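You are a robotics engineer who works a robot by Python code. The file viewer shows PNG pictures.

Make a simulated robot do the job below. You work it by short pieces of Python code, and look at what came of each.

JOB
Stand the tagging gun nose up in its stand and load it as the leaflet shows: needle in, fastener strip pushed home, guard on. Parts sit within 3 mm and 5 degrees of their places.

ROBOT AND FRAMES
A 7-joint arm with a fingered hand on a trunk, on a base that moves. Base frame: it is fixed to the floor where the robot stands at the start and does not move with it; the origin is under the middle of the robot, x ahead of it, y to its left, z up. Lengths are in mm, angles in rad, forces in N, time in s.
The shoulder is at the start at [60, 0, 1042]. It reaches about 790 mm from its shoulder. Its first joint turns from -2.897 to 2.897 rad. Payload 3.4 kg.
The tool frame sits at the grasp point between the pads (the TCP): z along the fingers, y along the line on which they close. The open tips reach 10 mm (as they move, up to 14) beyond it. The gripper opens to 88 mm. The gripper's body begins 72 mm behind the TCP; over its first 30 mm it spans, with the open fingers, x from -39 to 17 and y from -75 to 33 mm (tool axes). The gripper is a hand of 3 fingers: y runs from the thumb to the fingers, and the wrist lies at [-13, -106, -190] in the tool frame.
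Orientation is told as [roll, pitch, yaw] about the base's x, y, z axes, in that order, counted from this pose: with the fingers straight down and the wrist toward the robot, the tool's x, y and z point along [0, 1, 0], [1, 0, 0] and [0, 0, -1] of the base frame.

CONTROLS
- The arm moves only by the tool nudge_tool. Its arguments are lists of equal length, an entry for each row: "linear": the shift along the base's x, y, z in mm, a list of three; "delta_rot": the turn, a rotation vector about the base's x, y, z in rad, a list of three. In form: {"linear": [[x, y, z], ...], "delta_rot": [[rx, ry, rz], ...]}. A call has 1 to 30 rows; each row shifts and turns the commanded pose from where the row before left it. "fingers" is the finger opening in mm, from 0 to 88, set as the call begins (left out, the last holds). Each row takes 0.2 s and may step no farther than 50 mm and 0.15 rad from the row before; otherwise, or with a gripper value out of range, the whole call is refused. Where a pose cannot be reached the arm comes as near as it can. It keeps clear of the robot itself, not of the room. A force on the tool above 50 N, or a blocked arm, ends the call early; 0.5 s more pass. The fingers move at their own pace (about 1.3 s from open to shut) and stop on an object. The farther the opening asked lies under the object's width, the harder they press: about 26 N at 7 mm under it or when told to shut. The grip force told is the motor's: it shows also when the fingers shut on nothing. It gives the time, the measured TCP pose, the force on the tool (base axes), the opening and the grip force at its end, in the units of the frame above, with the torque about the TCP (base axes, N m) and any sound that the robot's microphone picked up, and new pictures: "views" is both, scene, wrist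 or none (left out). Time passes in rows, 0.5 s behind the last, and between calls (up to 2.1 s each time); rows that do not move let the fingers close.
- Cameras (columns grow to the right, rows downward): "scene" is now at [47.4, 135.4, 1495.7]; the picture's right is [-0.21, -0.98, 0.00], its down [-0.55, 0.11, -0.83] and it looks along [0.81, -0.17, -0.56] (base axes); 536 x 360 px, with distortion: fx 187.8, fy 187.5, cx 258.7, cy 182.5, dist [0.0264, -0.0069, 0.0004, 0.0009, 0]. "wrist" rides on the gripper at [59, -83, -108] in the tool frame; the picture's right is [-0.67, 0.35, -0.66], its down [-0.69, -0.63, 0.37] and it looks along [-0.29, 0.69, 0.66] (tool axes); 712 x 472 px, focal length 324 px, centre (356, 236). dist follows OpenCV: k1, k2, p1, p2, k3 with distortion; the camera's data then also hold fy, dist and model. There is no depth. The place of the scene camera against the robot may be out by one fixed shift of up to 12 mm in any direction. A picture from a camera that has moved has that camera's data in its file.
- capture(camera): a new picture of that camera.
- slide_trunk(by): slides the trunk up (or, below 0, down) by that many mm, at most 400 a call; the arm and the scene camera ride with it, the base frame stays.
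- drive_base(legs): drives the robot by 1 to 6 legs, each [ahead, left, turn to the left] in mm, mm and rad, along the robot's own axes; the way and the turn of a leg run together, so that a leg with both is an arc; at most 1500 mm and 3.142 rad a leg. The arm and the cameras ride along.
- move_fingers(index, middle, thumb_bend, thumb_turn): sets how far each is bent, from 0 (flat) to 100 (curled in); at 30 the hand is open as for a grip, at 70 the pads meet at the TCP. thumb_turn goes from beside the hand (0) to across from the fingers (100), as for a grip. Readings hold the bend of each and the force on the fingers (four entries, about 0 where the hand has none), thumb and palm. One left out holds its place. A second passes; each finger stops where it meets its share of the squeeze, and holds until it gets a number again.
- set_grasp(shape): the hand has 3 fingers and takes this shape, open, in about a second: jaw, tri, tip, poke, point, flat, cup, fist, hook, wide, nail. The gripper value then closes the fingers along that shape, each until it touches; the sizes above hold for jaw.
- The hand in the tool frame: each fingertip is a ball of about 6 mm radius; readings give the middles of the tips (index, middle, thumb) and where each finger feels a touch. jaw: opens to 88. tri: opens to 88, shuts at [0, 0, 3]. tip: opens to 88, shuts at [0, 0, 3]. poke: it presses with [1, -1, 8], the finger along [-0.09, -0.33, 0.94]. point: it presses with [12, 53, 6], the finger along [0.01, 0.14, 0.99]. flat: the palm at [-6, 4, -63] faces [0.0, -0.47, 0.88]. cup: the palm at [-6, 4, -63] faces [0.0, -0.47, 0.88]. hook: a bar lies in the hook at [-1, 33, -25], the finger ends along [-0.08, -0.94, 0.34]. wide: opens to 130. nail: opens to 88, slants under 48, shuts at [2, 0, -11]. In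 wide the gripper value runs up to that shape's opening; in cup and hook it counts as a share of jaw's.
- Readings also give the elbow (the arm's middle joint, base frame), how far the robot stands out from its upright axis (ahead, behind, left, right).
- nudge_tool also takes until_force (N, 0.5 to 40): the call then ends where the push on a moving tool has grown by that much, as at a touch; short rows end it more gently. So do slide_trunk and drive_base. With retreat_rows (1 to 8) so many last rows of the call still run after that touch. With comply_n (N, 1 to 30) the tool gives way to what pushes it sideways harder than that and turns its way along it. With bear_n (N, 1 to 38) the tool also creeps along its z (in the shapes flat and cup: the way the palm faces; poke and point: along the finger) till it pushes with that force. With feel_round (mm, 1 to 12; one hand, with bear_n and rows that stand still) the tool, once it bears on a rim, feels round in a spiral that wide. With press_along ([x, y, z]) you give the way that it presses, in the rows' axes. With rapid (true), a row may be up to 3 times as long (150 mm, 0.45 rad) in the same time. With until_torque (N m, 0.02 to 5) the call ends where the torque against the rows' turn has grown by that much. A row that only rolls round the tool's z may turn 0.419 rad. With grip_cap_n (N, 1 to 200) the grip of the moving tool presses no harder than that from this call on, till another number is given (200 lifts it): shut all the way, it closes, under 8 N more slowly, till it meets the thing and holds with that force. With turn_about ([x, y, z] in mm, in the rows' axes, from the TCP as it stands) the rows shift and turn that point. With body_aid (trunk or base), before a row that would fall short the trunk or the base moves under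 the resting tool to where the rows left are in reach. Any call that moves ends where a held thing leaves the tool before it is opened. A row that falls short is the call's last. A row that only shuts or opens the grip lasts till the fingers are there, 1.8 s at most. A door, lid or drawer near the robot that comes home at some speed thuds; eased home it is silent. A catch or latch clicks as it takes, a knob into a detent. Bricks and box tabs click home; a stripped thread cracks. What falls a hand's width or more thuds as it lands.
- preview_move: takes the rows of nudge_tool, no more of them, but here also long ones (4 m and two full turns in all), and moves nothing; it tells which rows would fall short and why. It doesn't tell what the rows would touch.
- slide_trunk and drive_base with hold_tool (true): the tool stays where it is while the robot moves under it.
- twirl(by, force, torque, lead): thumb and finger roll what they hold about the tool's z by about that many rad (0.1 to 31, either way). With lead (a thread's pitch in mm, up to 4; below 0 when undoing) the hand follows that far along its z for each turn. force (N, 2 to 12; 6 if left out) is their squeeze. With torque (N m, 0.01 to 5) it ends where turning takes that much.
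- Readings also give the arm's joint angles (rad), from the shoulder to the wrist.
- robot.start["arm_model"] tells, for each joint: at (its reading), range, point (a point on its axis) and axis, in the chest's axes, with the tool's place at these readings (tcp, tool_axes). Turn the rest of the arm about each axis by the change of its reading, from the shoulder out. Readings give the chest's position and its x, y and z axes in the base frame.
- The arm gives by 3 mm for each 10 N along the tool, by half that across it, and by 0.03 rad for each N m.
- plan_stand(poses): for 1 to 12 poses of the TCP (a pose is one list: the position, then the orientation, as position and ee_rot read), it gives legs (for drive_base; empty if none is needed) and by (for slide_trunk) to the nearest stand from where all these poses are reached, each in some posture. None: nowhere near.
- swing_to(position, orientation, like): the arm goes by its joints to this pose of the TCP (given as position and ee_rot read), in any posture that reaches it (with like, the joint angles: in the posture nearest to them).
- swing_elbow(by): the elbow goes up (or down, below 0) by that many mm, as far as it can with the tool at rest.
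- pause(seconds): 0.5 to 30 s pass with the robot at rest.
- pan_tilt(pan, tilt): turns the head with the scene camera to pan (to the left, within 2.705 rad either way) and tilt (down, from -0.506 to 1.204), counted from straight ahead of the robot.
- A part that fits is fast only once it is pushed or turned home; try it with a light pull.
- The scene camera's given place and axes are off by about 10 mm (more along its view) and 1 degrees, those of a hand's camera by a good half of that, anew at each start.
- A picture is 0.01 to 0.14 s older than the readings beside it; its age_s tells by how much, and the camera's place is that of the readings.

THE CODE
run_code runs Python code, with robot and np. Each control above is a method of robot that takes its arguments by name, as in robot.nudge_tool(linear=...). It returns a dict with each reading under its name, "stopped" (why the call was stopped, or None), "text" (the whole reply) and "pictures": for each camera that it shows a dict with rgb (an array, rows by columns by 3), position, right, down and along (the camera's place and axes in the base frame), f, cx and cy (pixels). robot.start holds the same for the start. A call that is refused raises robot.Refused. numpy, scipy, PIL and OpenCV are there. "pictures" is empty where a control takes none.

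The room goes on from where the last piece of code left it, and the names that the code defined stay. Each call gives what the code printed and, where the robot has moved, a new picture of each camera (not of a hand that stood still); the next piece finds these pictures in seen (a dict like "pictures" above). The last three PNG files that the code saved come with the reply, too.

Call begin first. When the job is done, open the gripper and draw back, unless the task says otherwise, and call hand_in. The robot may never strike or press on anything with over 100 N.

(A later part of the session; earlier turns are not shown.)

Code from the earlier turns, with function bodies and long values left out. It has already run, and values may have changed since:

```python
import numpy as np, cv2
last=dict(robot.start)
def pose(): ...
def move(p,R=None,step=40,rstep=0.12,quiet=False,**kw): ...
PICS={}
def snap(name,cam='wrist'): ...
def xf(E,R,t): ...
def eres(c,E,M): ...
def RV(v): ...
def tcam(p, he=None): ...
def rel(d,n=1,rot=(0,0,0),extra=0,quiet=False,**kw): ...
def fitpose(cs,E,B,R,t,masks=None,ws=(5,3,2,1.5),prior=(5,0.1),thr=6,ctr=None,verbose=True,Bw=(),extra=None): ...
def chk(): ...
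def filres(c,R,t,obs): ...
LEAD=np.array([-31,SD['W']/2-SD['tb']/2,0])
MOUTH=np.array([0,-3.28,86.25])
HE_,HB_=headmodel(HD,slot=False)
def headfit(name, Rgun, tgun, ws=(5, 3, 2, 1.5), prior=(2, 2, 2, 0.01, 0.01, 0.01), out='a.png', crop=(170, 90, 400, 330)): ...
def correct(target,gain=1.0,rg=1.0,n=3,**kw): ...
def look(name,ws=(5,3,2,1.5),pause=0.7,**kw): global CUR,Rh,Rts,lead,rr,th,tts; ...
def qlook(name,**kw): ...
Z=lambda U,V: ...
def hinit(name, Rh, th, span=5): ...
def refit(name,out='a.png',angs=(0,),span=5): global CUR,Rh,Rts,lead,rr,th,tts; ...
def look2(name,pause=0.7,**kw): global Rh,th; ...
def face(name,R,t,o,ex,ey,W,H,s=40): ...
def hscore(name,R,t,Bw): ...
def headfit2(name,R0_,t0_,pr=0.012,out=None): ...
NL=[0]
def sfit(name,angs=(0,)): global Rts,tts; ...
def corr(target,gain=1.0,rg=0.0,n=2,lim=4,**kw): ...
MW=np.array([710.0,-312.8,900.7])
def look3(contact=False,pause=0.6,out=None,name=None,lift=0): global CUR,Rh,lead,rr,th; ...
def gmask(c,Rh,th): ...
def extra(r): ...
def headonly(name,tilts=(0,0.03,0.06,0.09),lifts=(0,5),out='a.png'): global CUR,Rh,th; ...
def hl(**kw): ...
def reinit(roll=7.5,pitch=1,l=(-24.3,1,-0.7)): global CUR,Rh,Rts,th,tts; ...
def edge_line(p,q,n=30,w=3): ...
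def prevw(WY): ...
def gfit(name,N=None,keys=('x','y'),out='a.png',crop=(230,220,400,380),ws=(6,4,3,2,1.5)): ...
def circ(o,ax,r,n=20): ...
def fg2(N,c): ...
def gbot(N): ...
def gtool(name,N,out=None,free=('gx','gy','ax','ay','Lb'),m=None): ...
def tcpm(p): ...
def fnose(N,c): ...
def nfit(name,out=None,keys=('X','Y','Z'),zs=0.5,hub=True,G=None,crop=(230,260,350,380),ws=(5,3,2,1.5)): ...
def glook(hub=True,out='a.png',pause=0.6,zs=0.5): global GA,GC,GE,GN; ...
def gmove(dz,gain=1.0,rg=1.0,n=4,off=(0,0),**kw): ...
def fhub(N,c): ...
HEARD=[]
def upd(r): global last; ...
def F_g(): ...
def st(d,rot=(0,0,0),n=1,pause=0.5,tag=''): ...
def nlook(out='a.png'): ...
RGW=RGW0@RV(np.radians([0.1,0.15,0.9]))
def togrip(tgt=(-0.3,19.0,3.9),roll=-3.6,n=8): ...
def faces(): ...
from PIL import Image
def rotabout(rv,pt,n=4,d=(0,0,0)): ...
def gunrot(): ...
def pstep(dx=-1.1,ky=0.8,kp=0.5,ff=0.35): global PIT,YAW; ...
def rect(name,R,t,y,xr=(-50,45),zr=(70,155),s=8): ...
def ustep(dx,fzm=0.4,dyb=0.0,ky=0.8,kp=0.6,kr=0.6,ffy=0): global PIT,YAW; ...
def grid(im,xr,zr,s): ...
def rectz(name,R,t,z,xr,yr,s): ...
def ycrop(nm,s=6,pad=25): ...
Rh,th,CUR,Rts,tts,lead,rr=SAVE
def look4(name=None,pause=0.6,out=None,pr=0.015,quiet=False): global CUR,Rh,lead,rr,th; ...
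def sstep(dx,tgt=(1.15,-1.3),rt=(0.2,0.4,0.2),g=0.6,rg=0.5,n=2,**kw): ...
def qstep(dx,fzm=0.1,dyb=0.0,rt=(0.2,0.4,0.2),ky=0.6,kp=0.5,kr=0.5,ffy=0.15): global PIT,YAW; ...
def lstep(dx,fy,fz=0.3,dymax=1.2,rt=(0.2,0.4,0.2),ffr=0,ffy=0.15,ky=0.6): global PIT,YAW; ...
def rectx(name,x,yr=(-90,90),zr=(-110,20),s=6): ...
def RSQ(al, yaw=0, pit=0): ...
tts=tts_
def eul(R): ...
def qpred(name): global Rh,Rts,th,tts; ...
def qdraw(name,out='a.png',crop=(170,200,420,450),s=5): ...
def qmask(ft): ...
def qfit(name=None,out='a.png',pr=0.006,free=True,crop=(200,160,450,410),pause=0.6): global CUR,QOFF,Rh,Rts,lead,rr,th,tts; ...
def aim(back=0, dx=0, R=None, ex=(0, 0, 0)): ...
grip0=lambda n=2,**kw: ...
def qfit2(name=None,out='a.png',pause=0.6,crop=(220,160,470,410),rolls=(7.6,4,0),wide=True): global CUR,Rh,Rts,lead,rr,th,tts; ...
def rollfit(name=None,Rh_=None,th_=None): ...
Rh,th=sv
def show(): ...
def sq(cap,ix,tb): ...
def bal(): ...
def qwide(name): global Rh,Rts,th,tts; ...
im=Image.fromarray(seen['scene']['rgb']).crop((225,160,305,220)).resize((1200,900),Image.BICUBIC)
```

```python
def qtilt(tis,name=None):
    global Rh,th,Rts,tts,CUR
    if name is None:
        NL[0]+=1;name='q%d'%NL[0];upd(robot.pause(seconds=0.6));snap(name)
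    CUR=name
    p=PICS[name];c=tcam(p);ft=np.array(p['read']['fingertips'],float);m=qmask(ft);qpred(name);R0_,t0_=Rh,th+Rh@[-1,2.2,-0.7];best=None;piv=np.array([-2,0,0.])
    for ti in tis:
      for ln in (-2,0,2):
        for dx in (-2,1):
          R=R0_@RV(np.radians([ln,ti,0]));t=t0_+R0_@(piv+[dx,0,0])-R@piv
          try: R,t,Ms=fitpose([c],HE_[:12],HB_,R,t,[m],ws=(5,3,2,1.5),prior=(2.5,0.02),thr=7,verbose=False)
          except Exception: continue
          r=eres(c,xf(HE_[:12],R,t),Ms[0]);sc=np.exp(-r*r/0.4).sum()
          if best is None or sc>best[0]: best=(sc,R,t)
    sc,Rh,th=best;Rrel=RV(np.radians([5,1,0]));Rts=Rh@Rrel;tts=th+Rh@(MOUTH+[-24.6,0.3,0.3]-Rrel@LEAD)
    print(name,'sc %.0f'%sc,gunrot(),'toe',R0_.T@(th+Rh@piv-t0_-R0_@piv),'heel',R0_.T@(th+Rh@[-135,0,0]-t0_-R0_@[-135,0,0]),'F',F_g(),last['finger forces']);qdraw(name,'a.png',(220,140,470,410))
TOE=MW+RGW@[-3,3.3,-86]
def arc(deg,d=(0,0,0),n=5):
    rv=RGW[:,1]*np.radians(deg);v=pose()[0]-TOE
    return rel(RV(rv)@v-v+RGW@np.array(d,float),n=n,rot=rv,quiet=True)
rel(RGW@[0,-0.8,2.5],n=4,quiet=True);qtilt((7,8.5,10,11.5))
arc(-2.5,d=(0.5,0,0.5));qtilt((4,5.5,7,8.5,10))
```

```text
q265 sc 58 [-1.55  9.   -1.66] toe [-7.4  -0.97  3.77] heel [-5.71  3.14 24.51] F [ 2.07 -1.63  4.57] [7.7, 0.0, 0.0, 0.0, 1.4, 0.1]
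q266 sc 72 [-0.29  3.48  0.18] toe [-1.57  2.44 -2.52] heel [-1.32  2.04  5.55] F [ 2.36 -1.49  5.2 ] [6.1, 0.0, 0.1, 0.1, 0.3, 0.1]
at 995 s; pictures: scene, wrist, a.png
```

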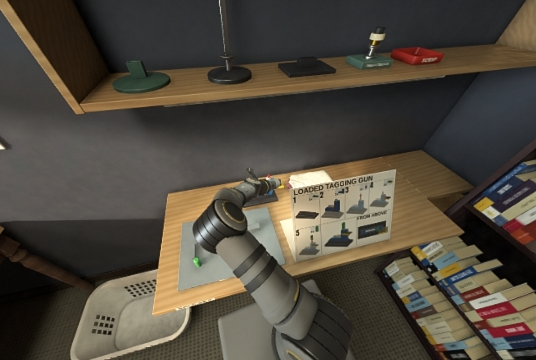

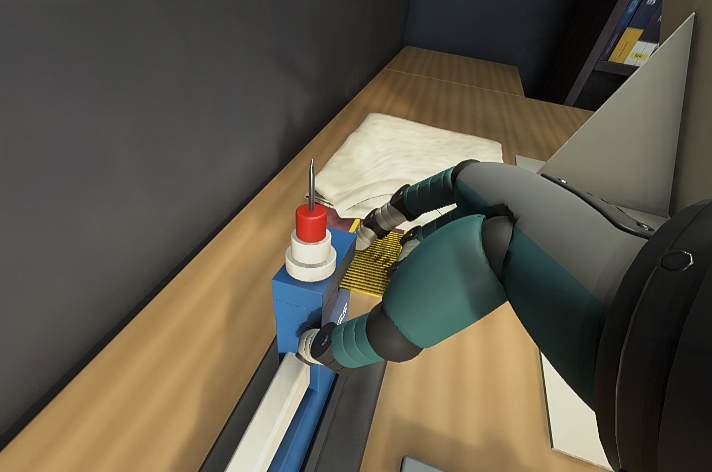

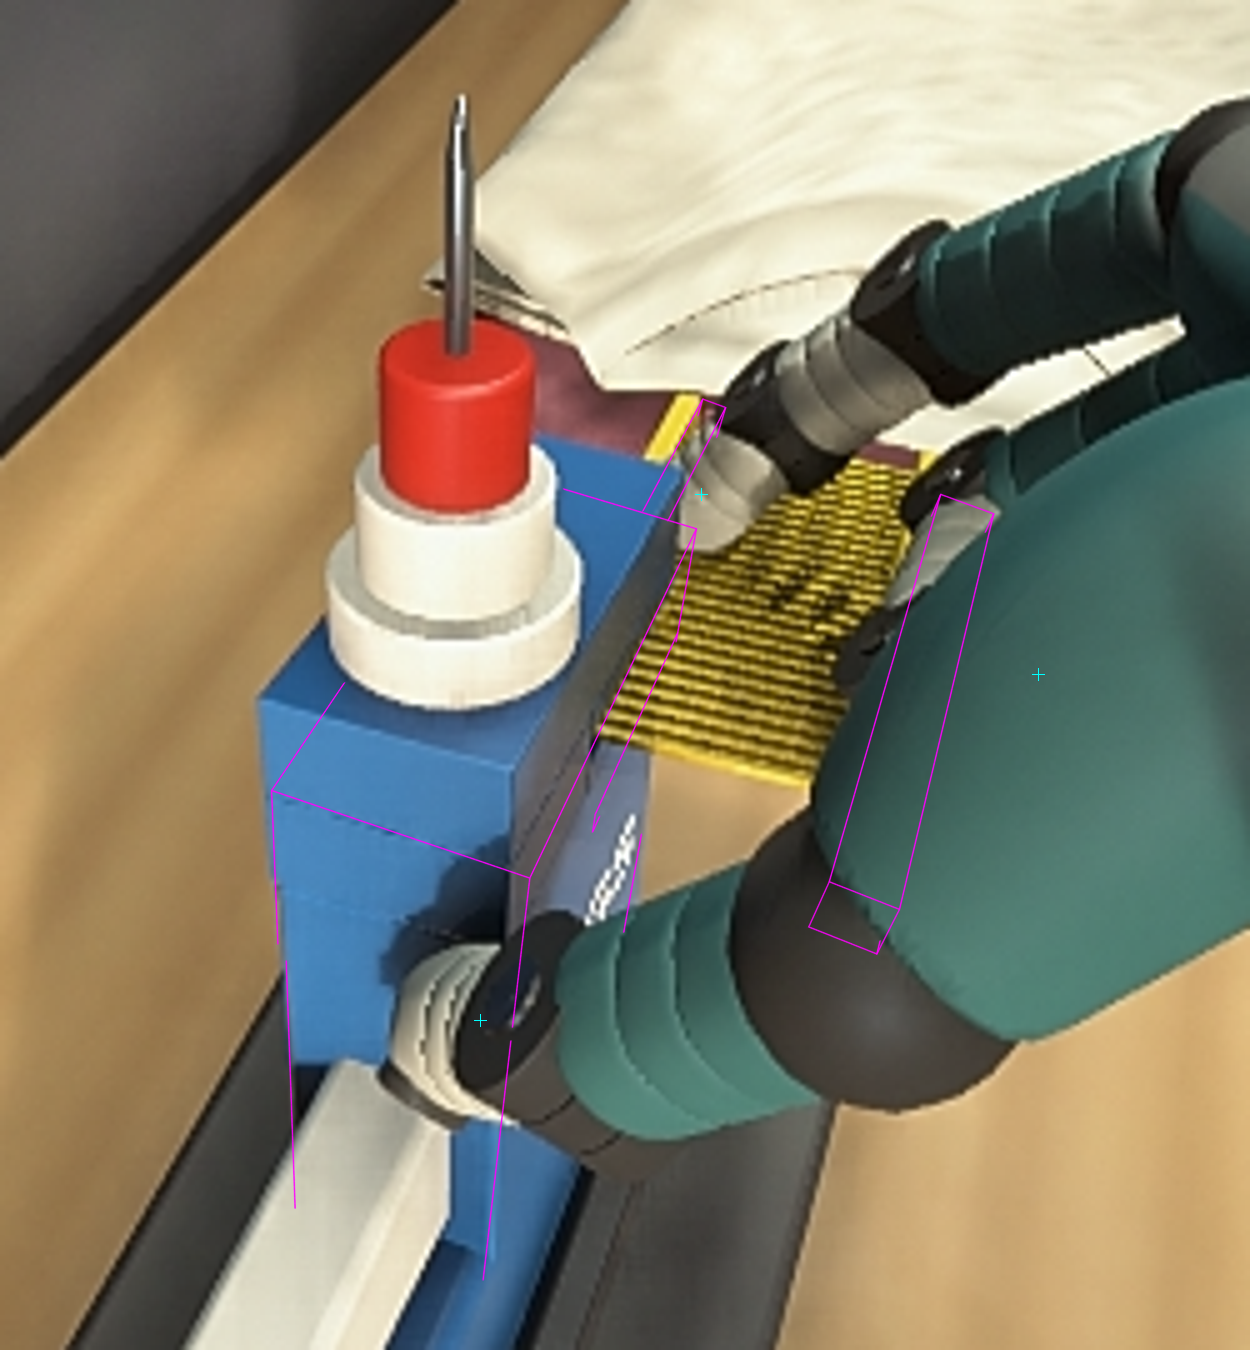

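```python
def qtilt(tis,name=None,lns=(-5,-3,-1,1)):
    global Rh,th,Rts,tts,CUR
    if name is None:
        NL[0]+=1;name='q%d'%NL[0];upd(robot.pause(seconds=0.6));snap(name)
    CUR=name
    p=PICS[name];c=tcam(p);ft=np.array(p['read']['fingertips'],float);m=qmask(ft);qpred(name);R0_,t0_=Rh,th+Rh@[-1,2.2,-0.7];best=None;piv=np.array([-2,0,0.])
    for ti in tis:
      for ln in lns:
        for dx in (-2,1):
          R=R0_@RV(np.radians([ln,ti,0]));t=t0_+R0_@(piv+[dx,0,0])-R@piv
          try: R,t,Ms=fitpose([c],HE_[:12],HB_,R,t,[m],ws=(5,3,2,1.5),prior=(2.5,0.02),thr=7,verbose=False)
          except Exception: continue
          r=eres(c,xf(HE_[:12],R,t),Ms[0]);sc=np.exp(-r*r/0.4).sum()
          if best is None or sc>best[0]: best=(sc,R,t)
    sc,Rh,th=best;Rrel=RV(np.radians([5,1,0]));Rts=Rh@Rrel;tts=th+Rh@(MOUTH+[-24.6,0.3,0.3]-Rrel@LEAD)
    print(name,'sc %.0f'%sc,gunrot(),'toe',R0_.T@(th+Rh@piv-t0_-R0_@piv),'heel',R0_.T@(th+Rh@[-135,0,0]-t0_-R0_@[-135,0,0]),'F',F_g(),last['finger forces'],last['bend']);qdraw(name,'a.png',(220,140,470,410))
qtilt((5.5,7,8.5,10),name='q266');print([ (Rh.T@(np.array(f)-th)-[0,0,86.25]).round(1) for f in last['fingertips']])
```

```text
q266 sc 107 [-3.34  6.77 -0.74] toe [-2.52  0.01  0.35] heel [-1.58  2.17 15.97] F [ 2.36 -1.49  5.2 ] [6.1, 0.0, 0.1, 0.1, 0.3, 0.1] [48.0, 93.0, 44.0, 98.0]
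[array([10.7, -9.9,  5.7]), array([-27.2, -47.2,  24.3]), array([-51.5, -11.2,  -6.5])]
at 995 s; pictures: a.png
```

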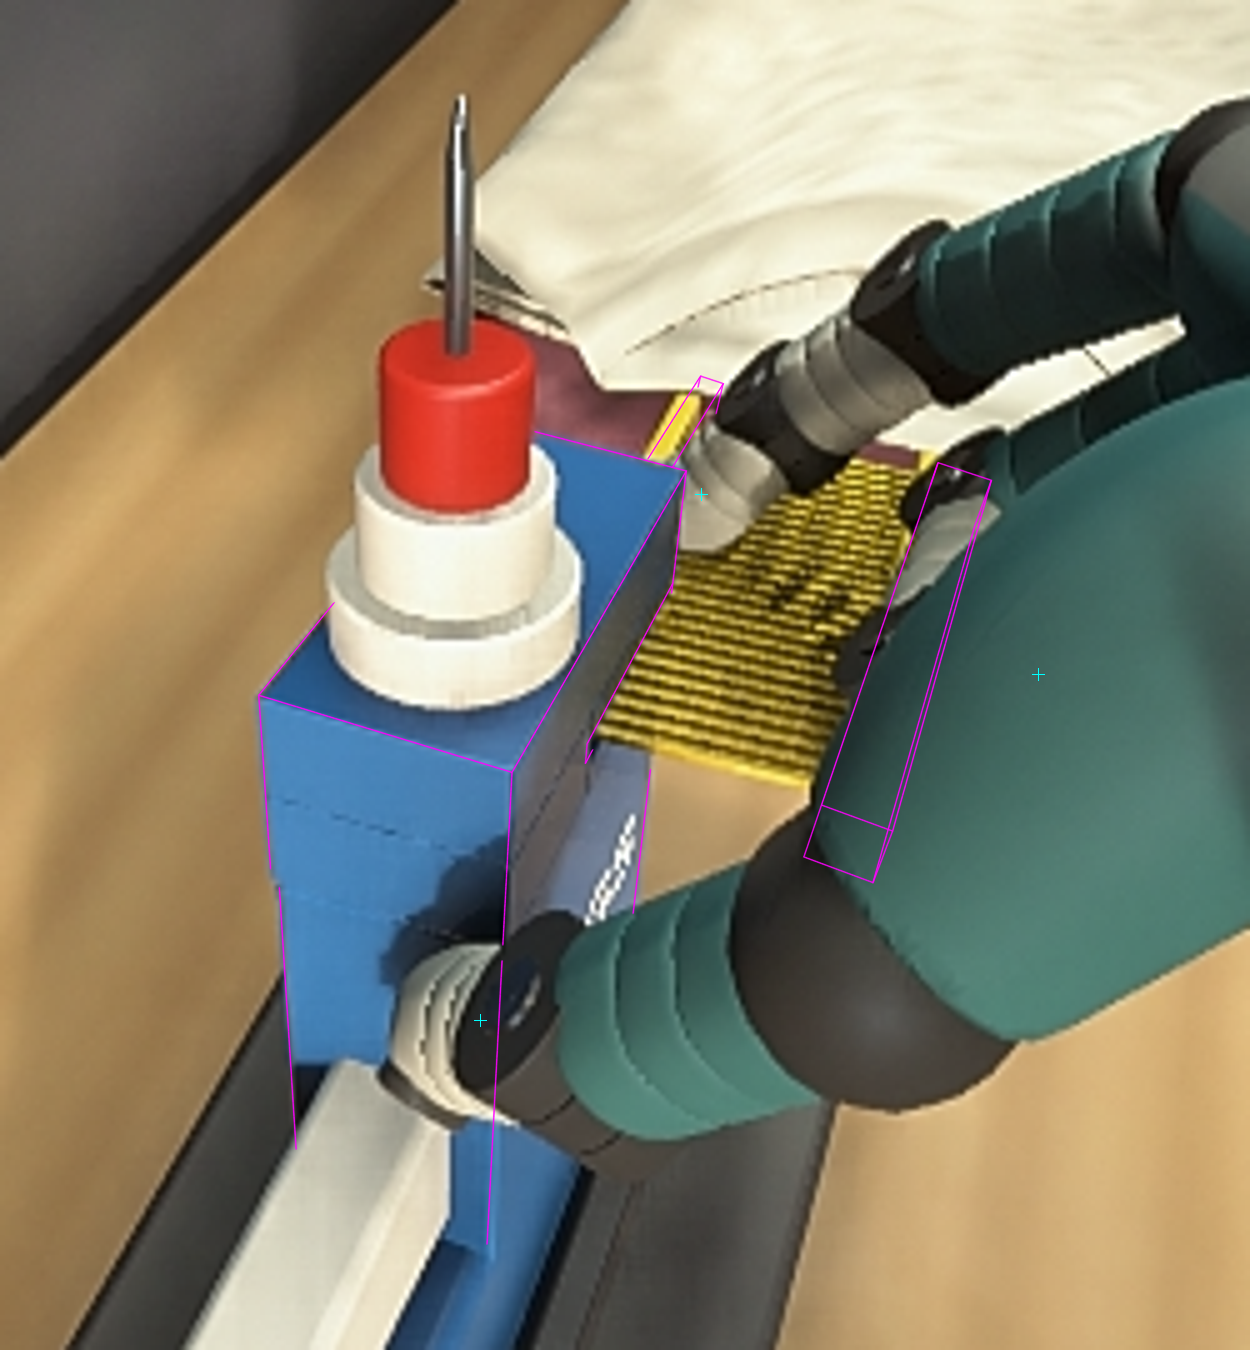

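```python
for i in range(3):
    F=F_g();arc(-1.5,d=(np.clip(F[0]*0.2,0,0.6),-1.0,np.clip((F[2]-0.5)*0.35,0,1.6)),n=4)
    t_=gunrot()[1];qtilt((t_-4,t_-2.5,t_-1,t_+0.3))
    if gunrot()[1]<1: break
```

```text
q267 sc 98 [-3.74  7.43  0.13] toe [-3.3  -0.32  0.35] heel [-2.18 -0.06 17.54] F [ 1.99 -1.34  4.04] [4.9, 0.0, 0.0, 0.0, 0.0, 0.1] [49.0, 93.0, 44.0, 98.0]
q268 sc 97 [-2.84  7.13 -0.39] toe [-2.41  1.24  0.75] heel [-1.38  2.54 17.23] F [ 2.66 -1.04  2.79] [4.6, 0.0, 0.0, 0.0, 0.0, 0.0] [50.0, 93.0, 44.0, 98.0]
q269 sc 93 [-1.75  6.2  -0.45] toe [-2.    0.73  0.81] heel [-1.22  2.   15.15] F [ 3.85 -0.51  1.3 ] [4.7, 0.0, 0.1, 0.0, 0.0, 0.1] [49.0, 93.0, 44.0, 98.0]
at 1000 s; pictures: scene, wrist, a.png
```

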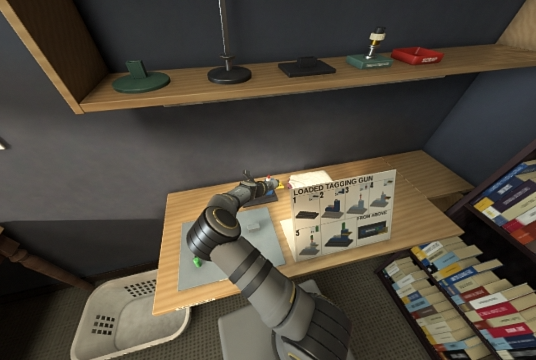

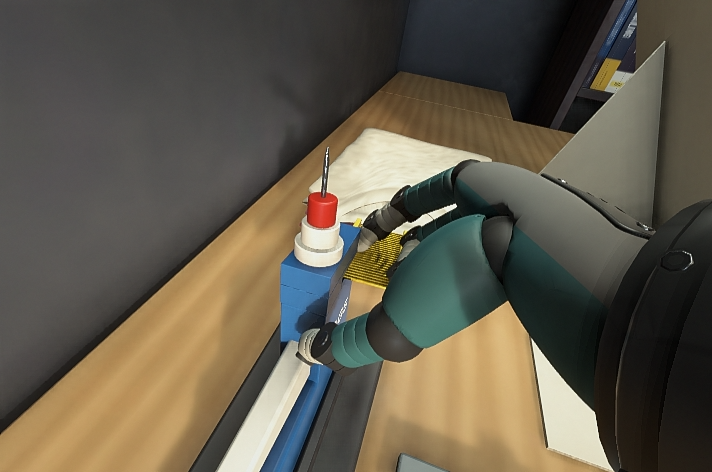

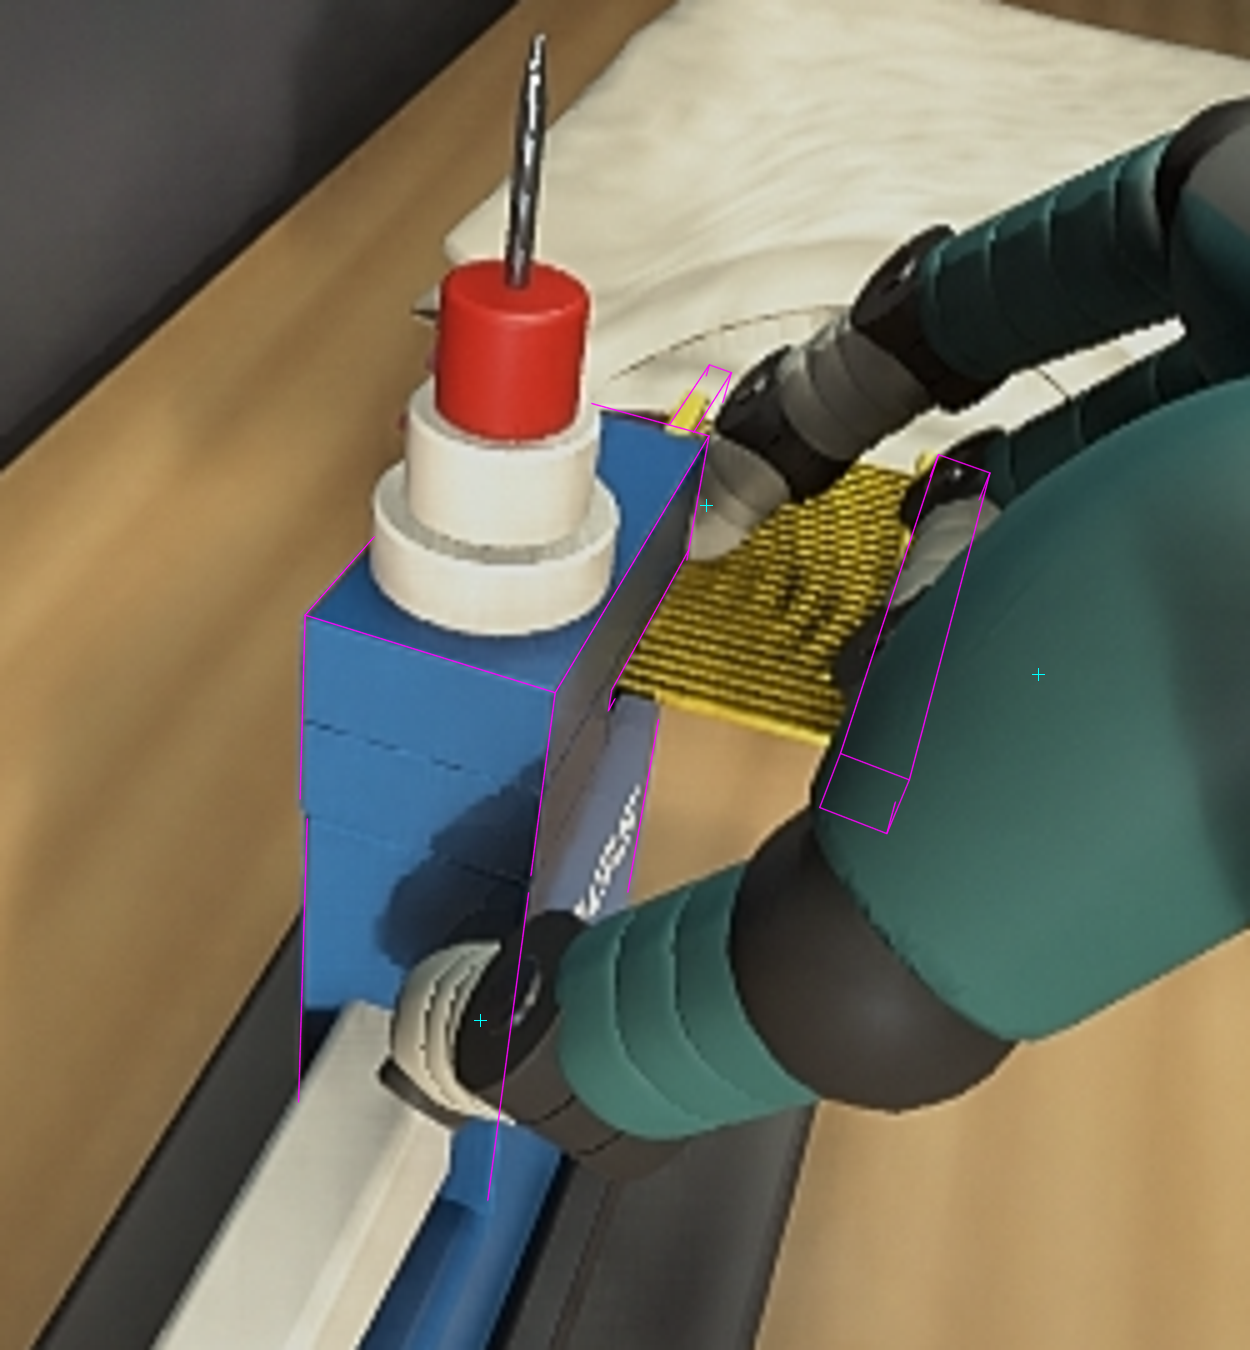

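```python
print([ (Rh.T@(np.array(f)-th)-[0,0,86.25]).round(1) for f in last['fingertips']],[None if t_ is None else (Rh.T@(np.array(t_)-th)-[0,0,86.25]).round(1) for t_ in last['touch']])
rel(RGW@[4,0,1.0],n=6,quiet=True);qtilt((0,2,4,5.5,7),lns=(-3,-1,1))
print([ (Rh.T@(np.array(f)-th)-[0,0,86.25]).round(1) for f in last['fingertips']])
```

```text
[array([  5.7, -10.5,   4. ]), array([-34.3, -46.3,  22.8]), array([-56.3, -10.9, -10.5])] [array([ 3.4, -9.5,  4.3]), None, None]
q270 sc 91 [-2.17  5.48 -0.68] toe [-0.75  0.78  1.92] heel [-0.13  2.58 14.59] F [ 1.51 -0.46  0.13] [2.4, 0.0, 0.0, 0.0, 0.1, 0.0] [51.0, 93.0, 44.0, 98.0]
[array([  6.3, -10.7,   5. ]), array([-31.6, -46.6,  23.7]), array([-54.2, -11.2,  -9. ])]
at 1002 s; pictures: scene, wrist, a.png
```

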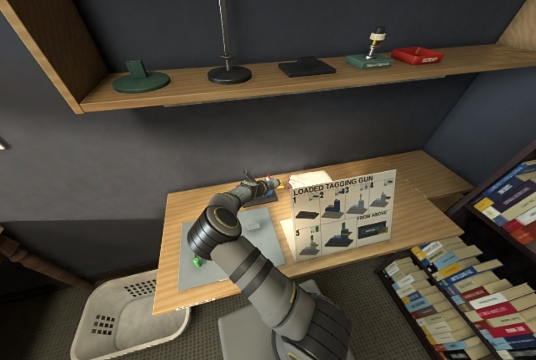

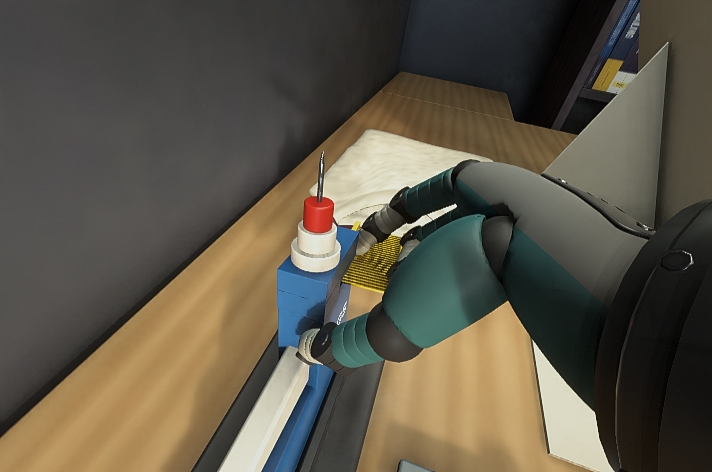

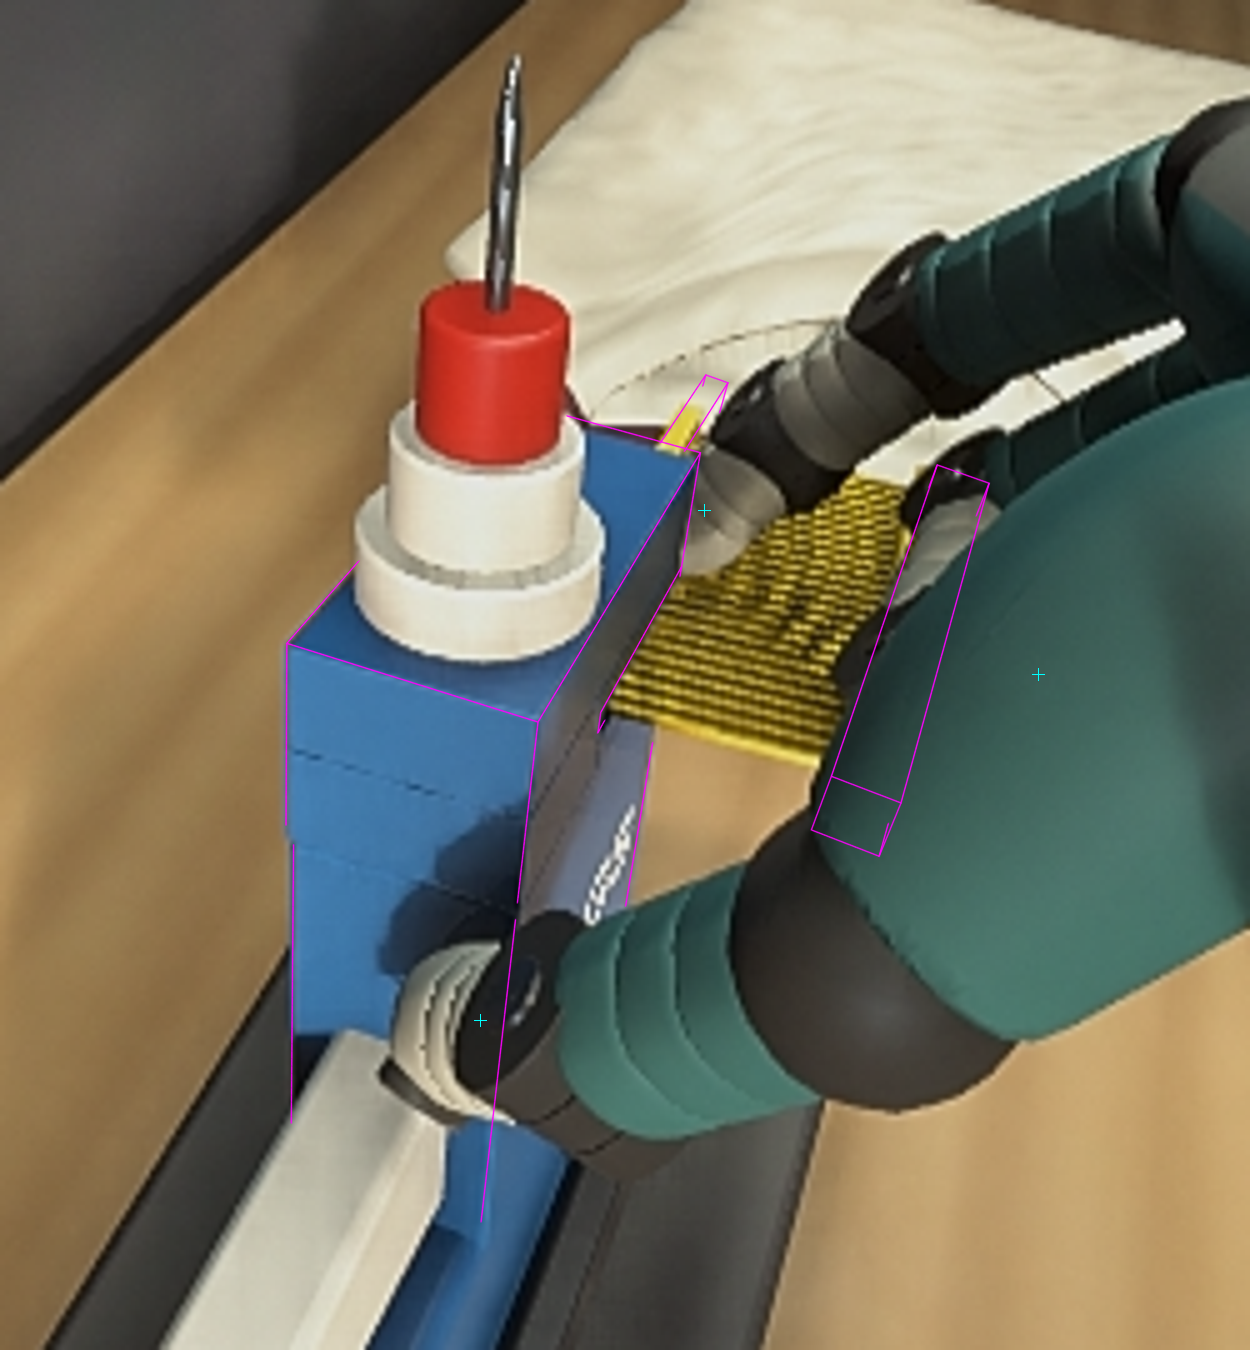

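```python
upd(robot.move_fingers(thumb_bend=37))
rel(RGW@[4,-0.5,2.5],n=6,quiet=True);qtilt((0,2,4,5.5,7),lns=(-3,-1,1))
print([ (Rh.T@(np.array(f)-th)-[0,0,86.25]).round(1) for f in last['fingertips']])
```

```text
q271 sc 99 [-1.15  7.32 -0.43] toe [-2.83  0.57 -0.97] heel [-1.74  1.73 15.96] F [-0.09 -0.24 -0.22] [0.1, 0.0, 0.1, 0.0, 0.0, 0.0] [53.0, 93.0, 37.0, 98.0]
[array([ 6.5, -8.4,  9.9]), array([-28.5, -44.4,  28.4]), array([-57.7,  -9.4,  -8.4])]
at 1005 s; pictures: scene, wrist, a.png
```

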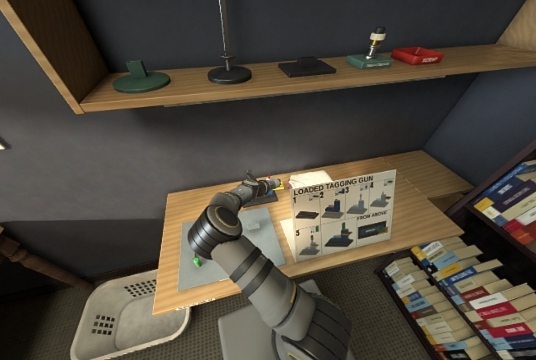

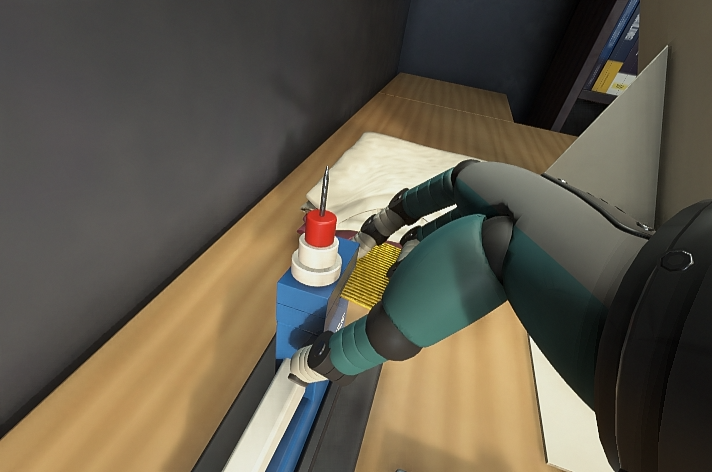

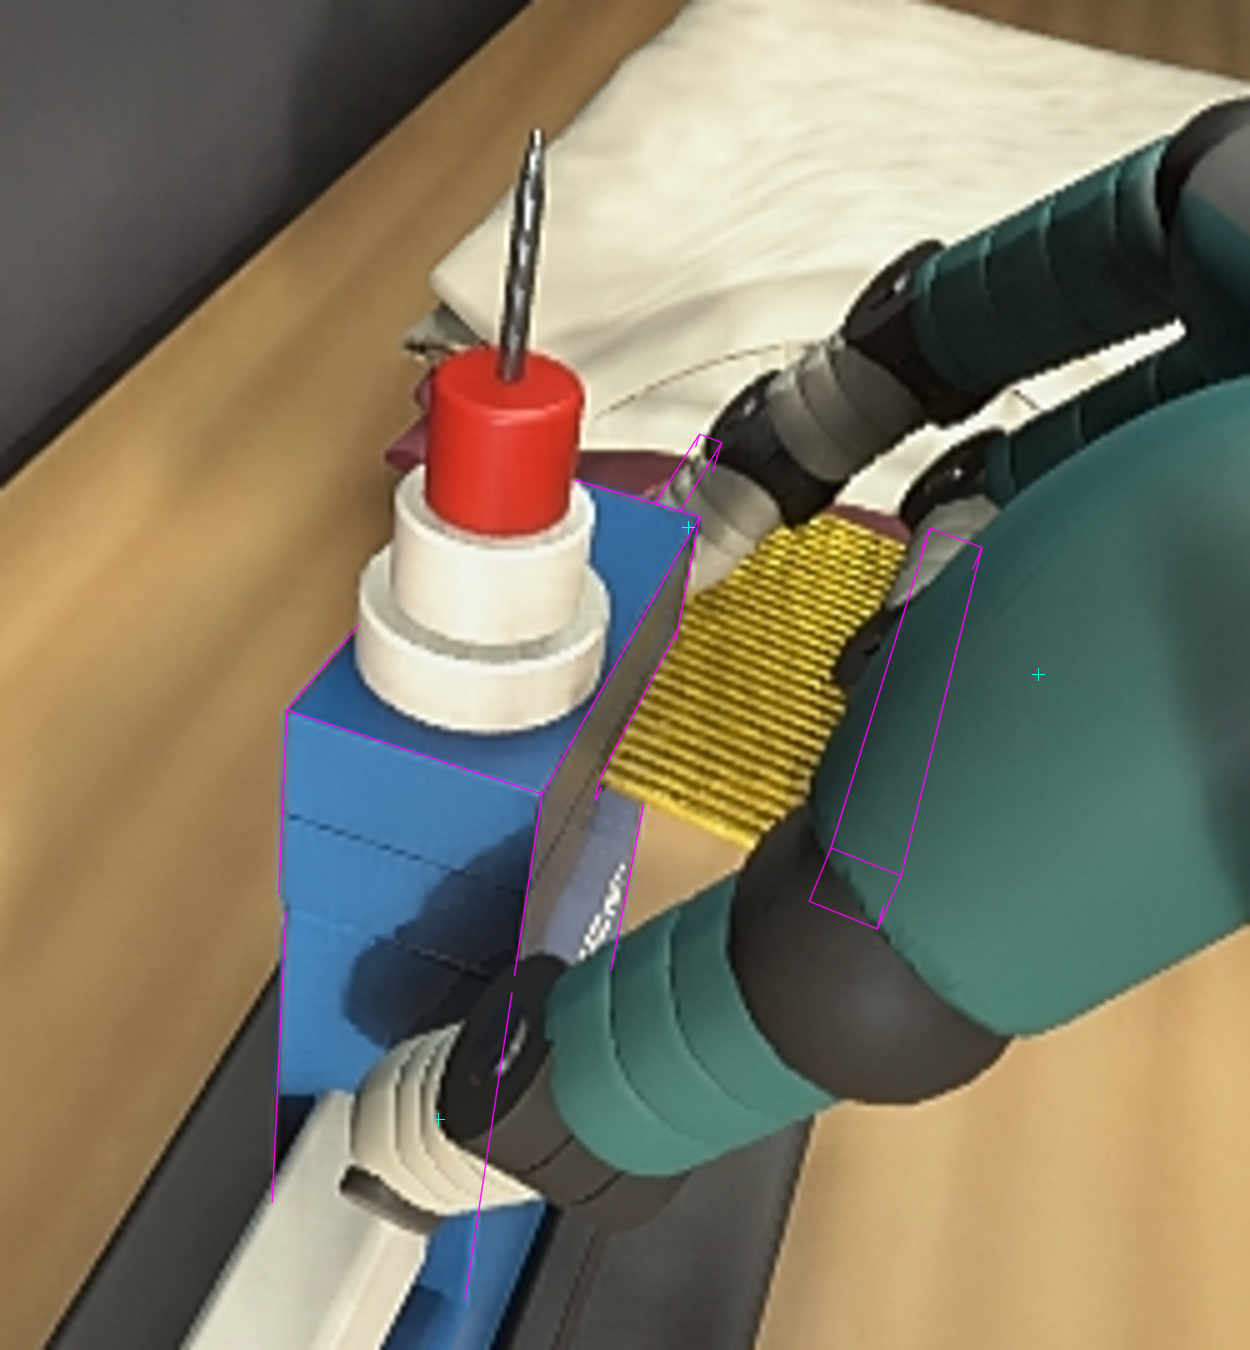

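```python
rel(RGW@[1.5,-3,6],n=3,until_force=1.5,quiet=True)
upd(robot.move_fingers(index=40,thumb_bend=30))
r=rel(RGW@[-2,-22,30],n=8,until_force=1.5)
r=rel(RGW@[-45,-5,35],n=8,until_force=2);chk()
upd(robot.pause(seconds=0.6));snap('r1')
Image.fromarray(PICS['r1']['rgb']).crop((100,200,400,472)).resize((1350,1224),Image.BICUBIC).save('a.png')
```

```text
t 1009.2 pos [678.0, -298.5, 940.8] rot [0.675, -0.11, -1.724] F [0.0, 0.2, 0.7] M [-0.05, 0.01, 0.01] w 73.4 g 0.1 stop None
t 1012.0 pos [679.0, -252.2, 975.8] rot [0.675, -0.111, -1.725] F [-0.1, 0.3, -0.2] M [-0.01, 0.01, 0.05] w 73.4 g 0.1 stop None
q [-0.902, 0.904, -1.023, 1.794, -0.447, 0.485, 2.531] elbow [315.5, -4.6, 1253.4] clear (np.float64(184.0), np.float64(130.0), np.float64(201.0))
at 1013 s; pictures: scene, wrist, a.png
```

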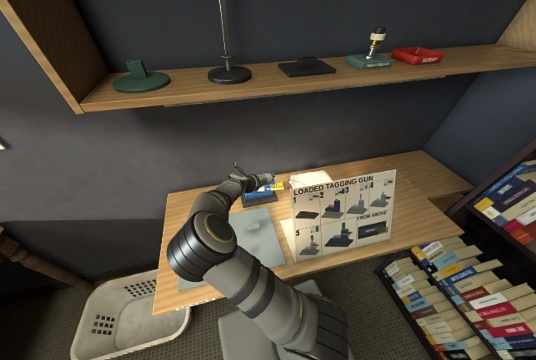

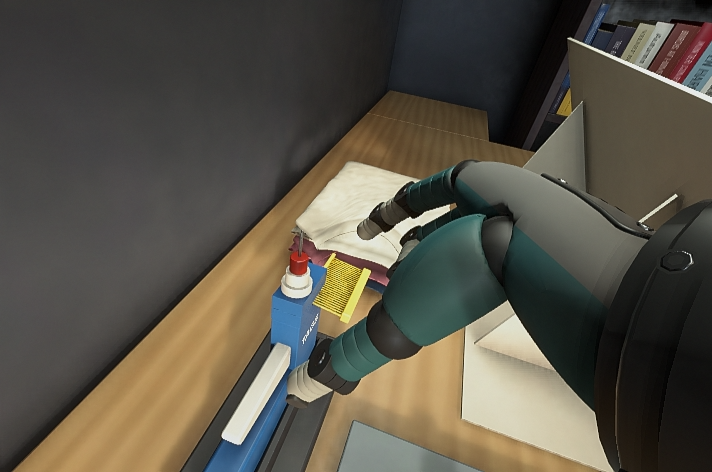

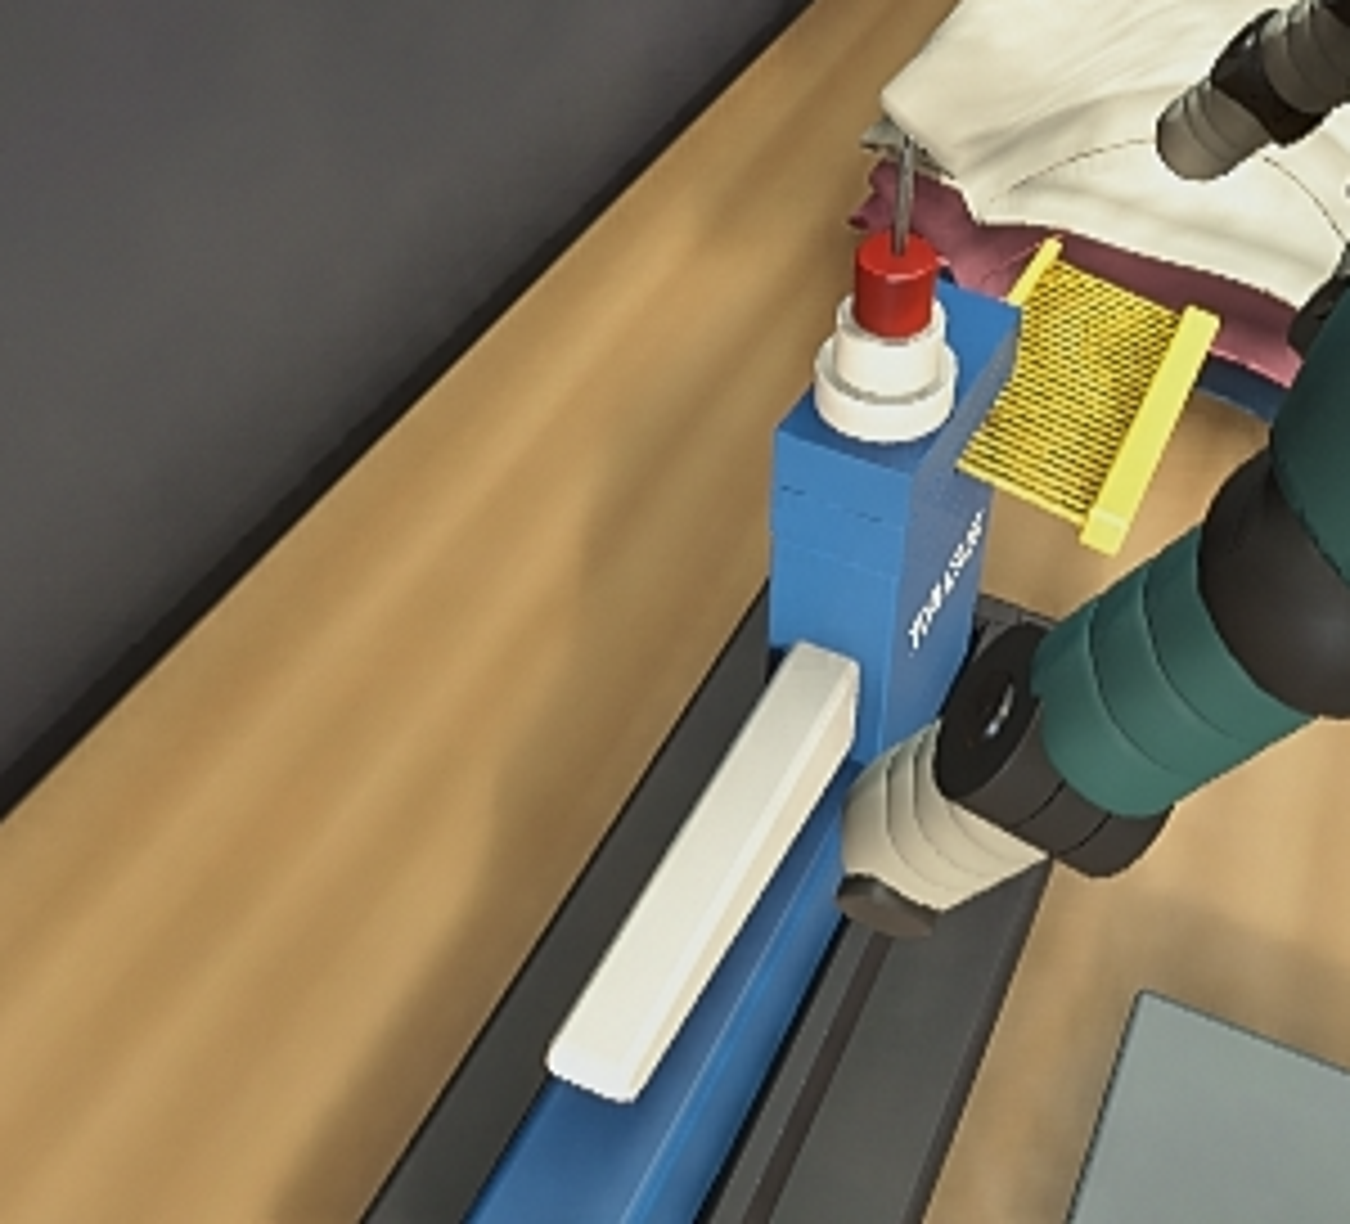

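```python
move(np.array([690,-190,975.]),RSQ(np.radians(32),pit=np.radians(4)),step=15,rstep=0.04,until_force=3);chk()
upd(robot.pause(seconds=0.6));snap('r2')
Image.fromarray(PICS['r2']['rgb']).crop((130,200,400,472)).resize((1350,1360),Image.BICUBIC).save('a.png')
Image.fromarray(robot.capture(camera='scene')['pictures']['scene']['rgb']).crop((225,160,305,220)).resize((1200,900),Image.BICUBIC).save('b.png')
```

```text
t 1015.8 pos [687.4, -189.8, 975.7] rot [0.572, 0.074, -1.673] F [1.0, -0.4, -0.7] M [-0.02, -0.02, -0.03] w 73.4 g 0.2 stop None
q [-0.808, 0.749, -0.833, 1.691, -0.333, 0.614, 2.346] elbow [312.7, -35.5, 1279.9] clear (np.float64(224.0), np.float64(170.0), np.float64(241.0))
at 1016 s; pictures: scene, wrist, a.png, b.png
```

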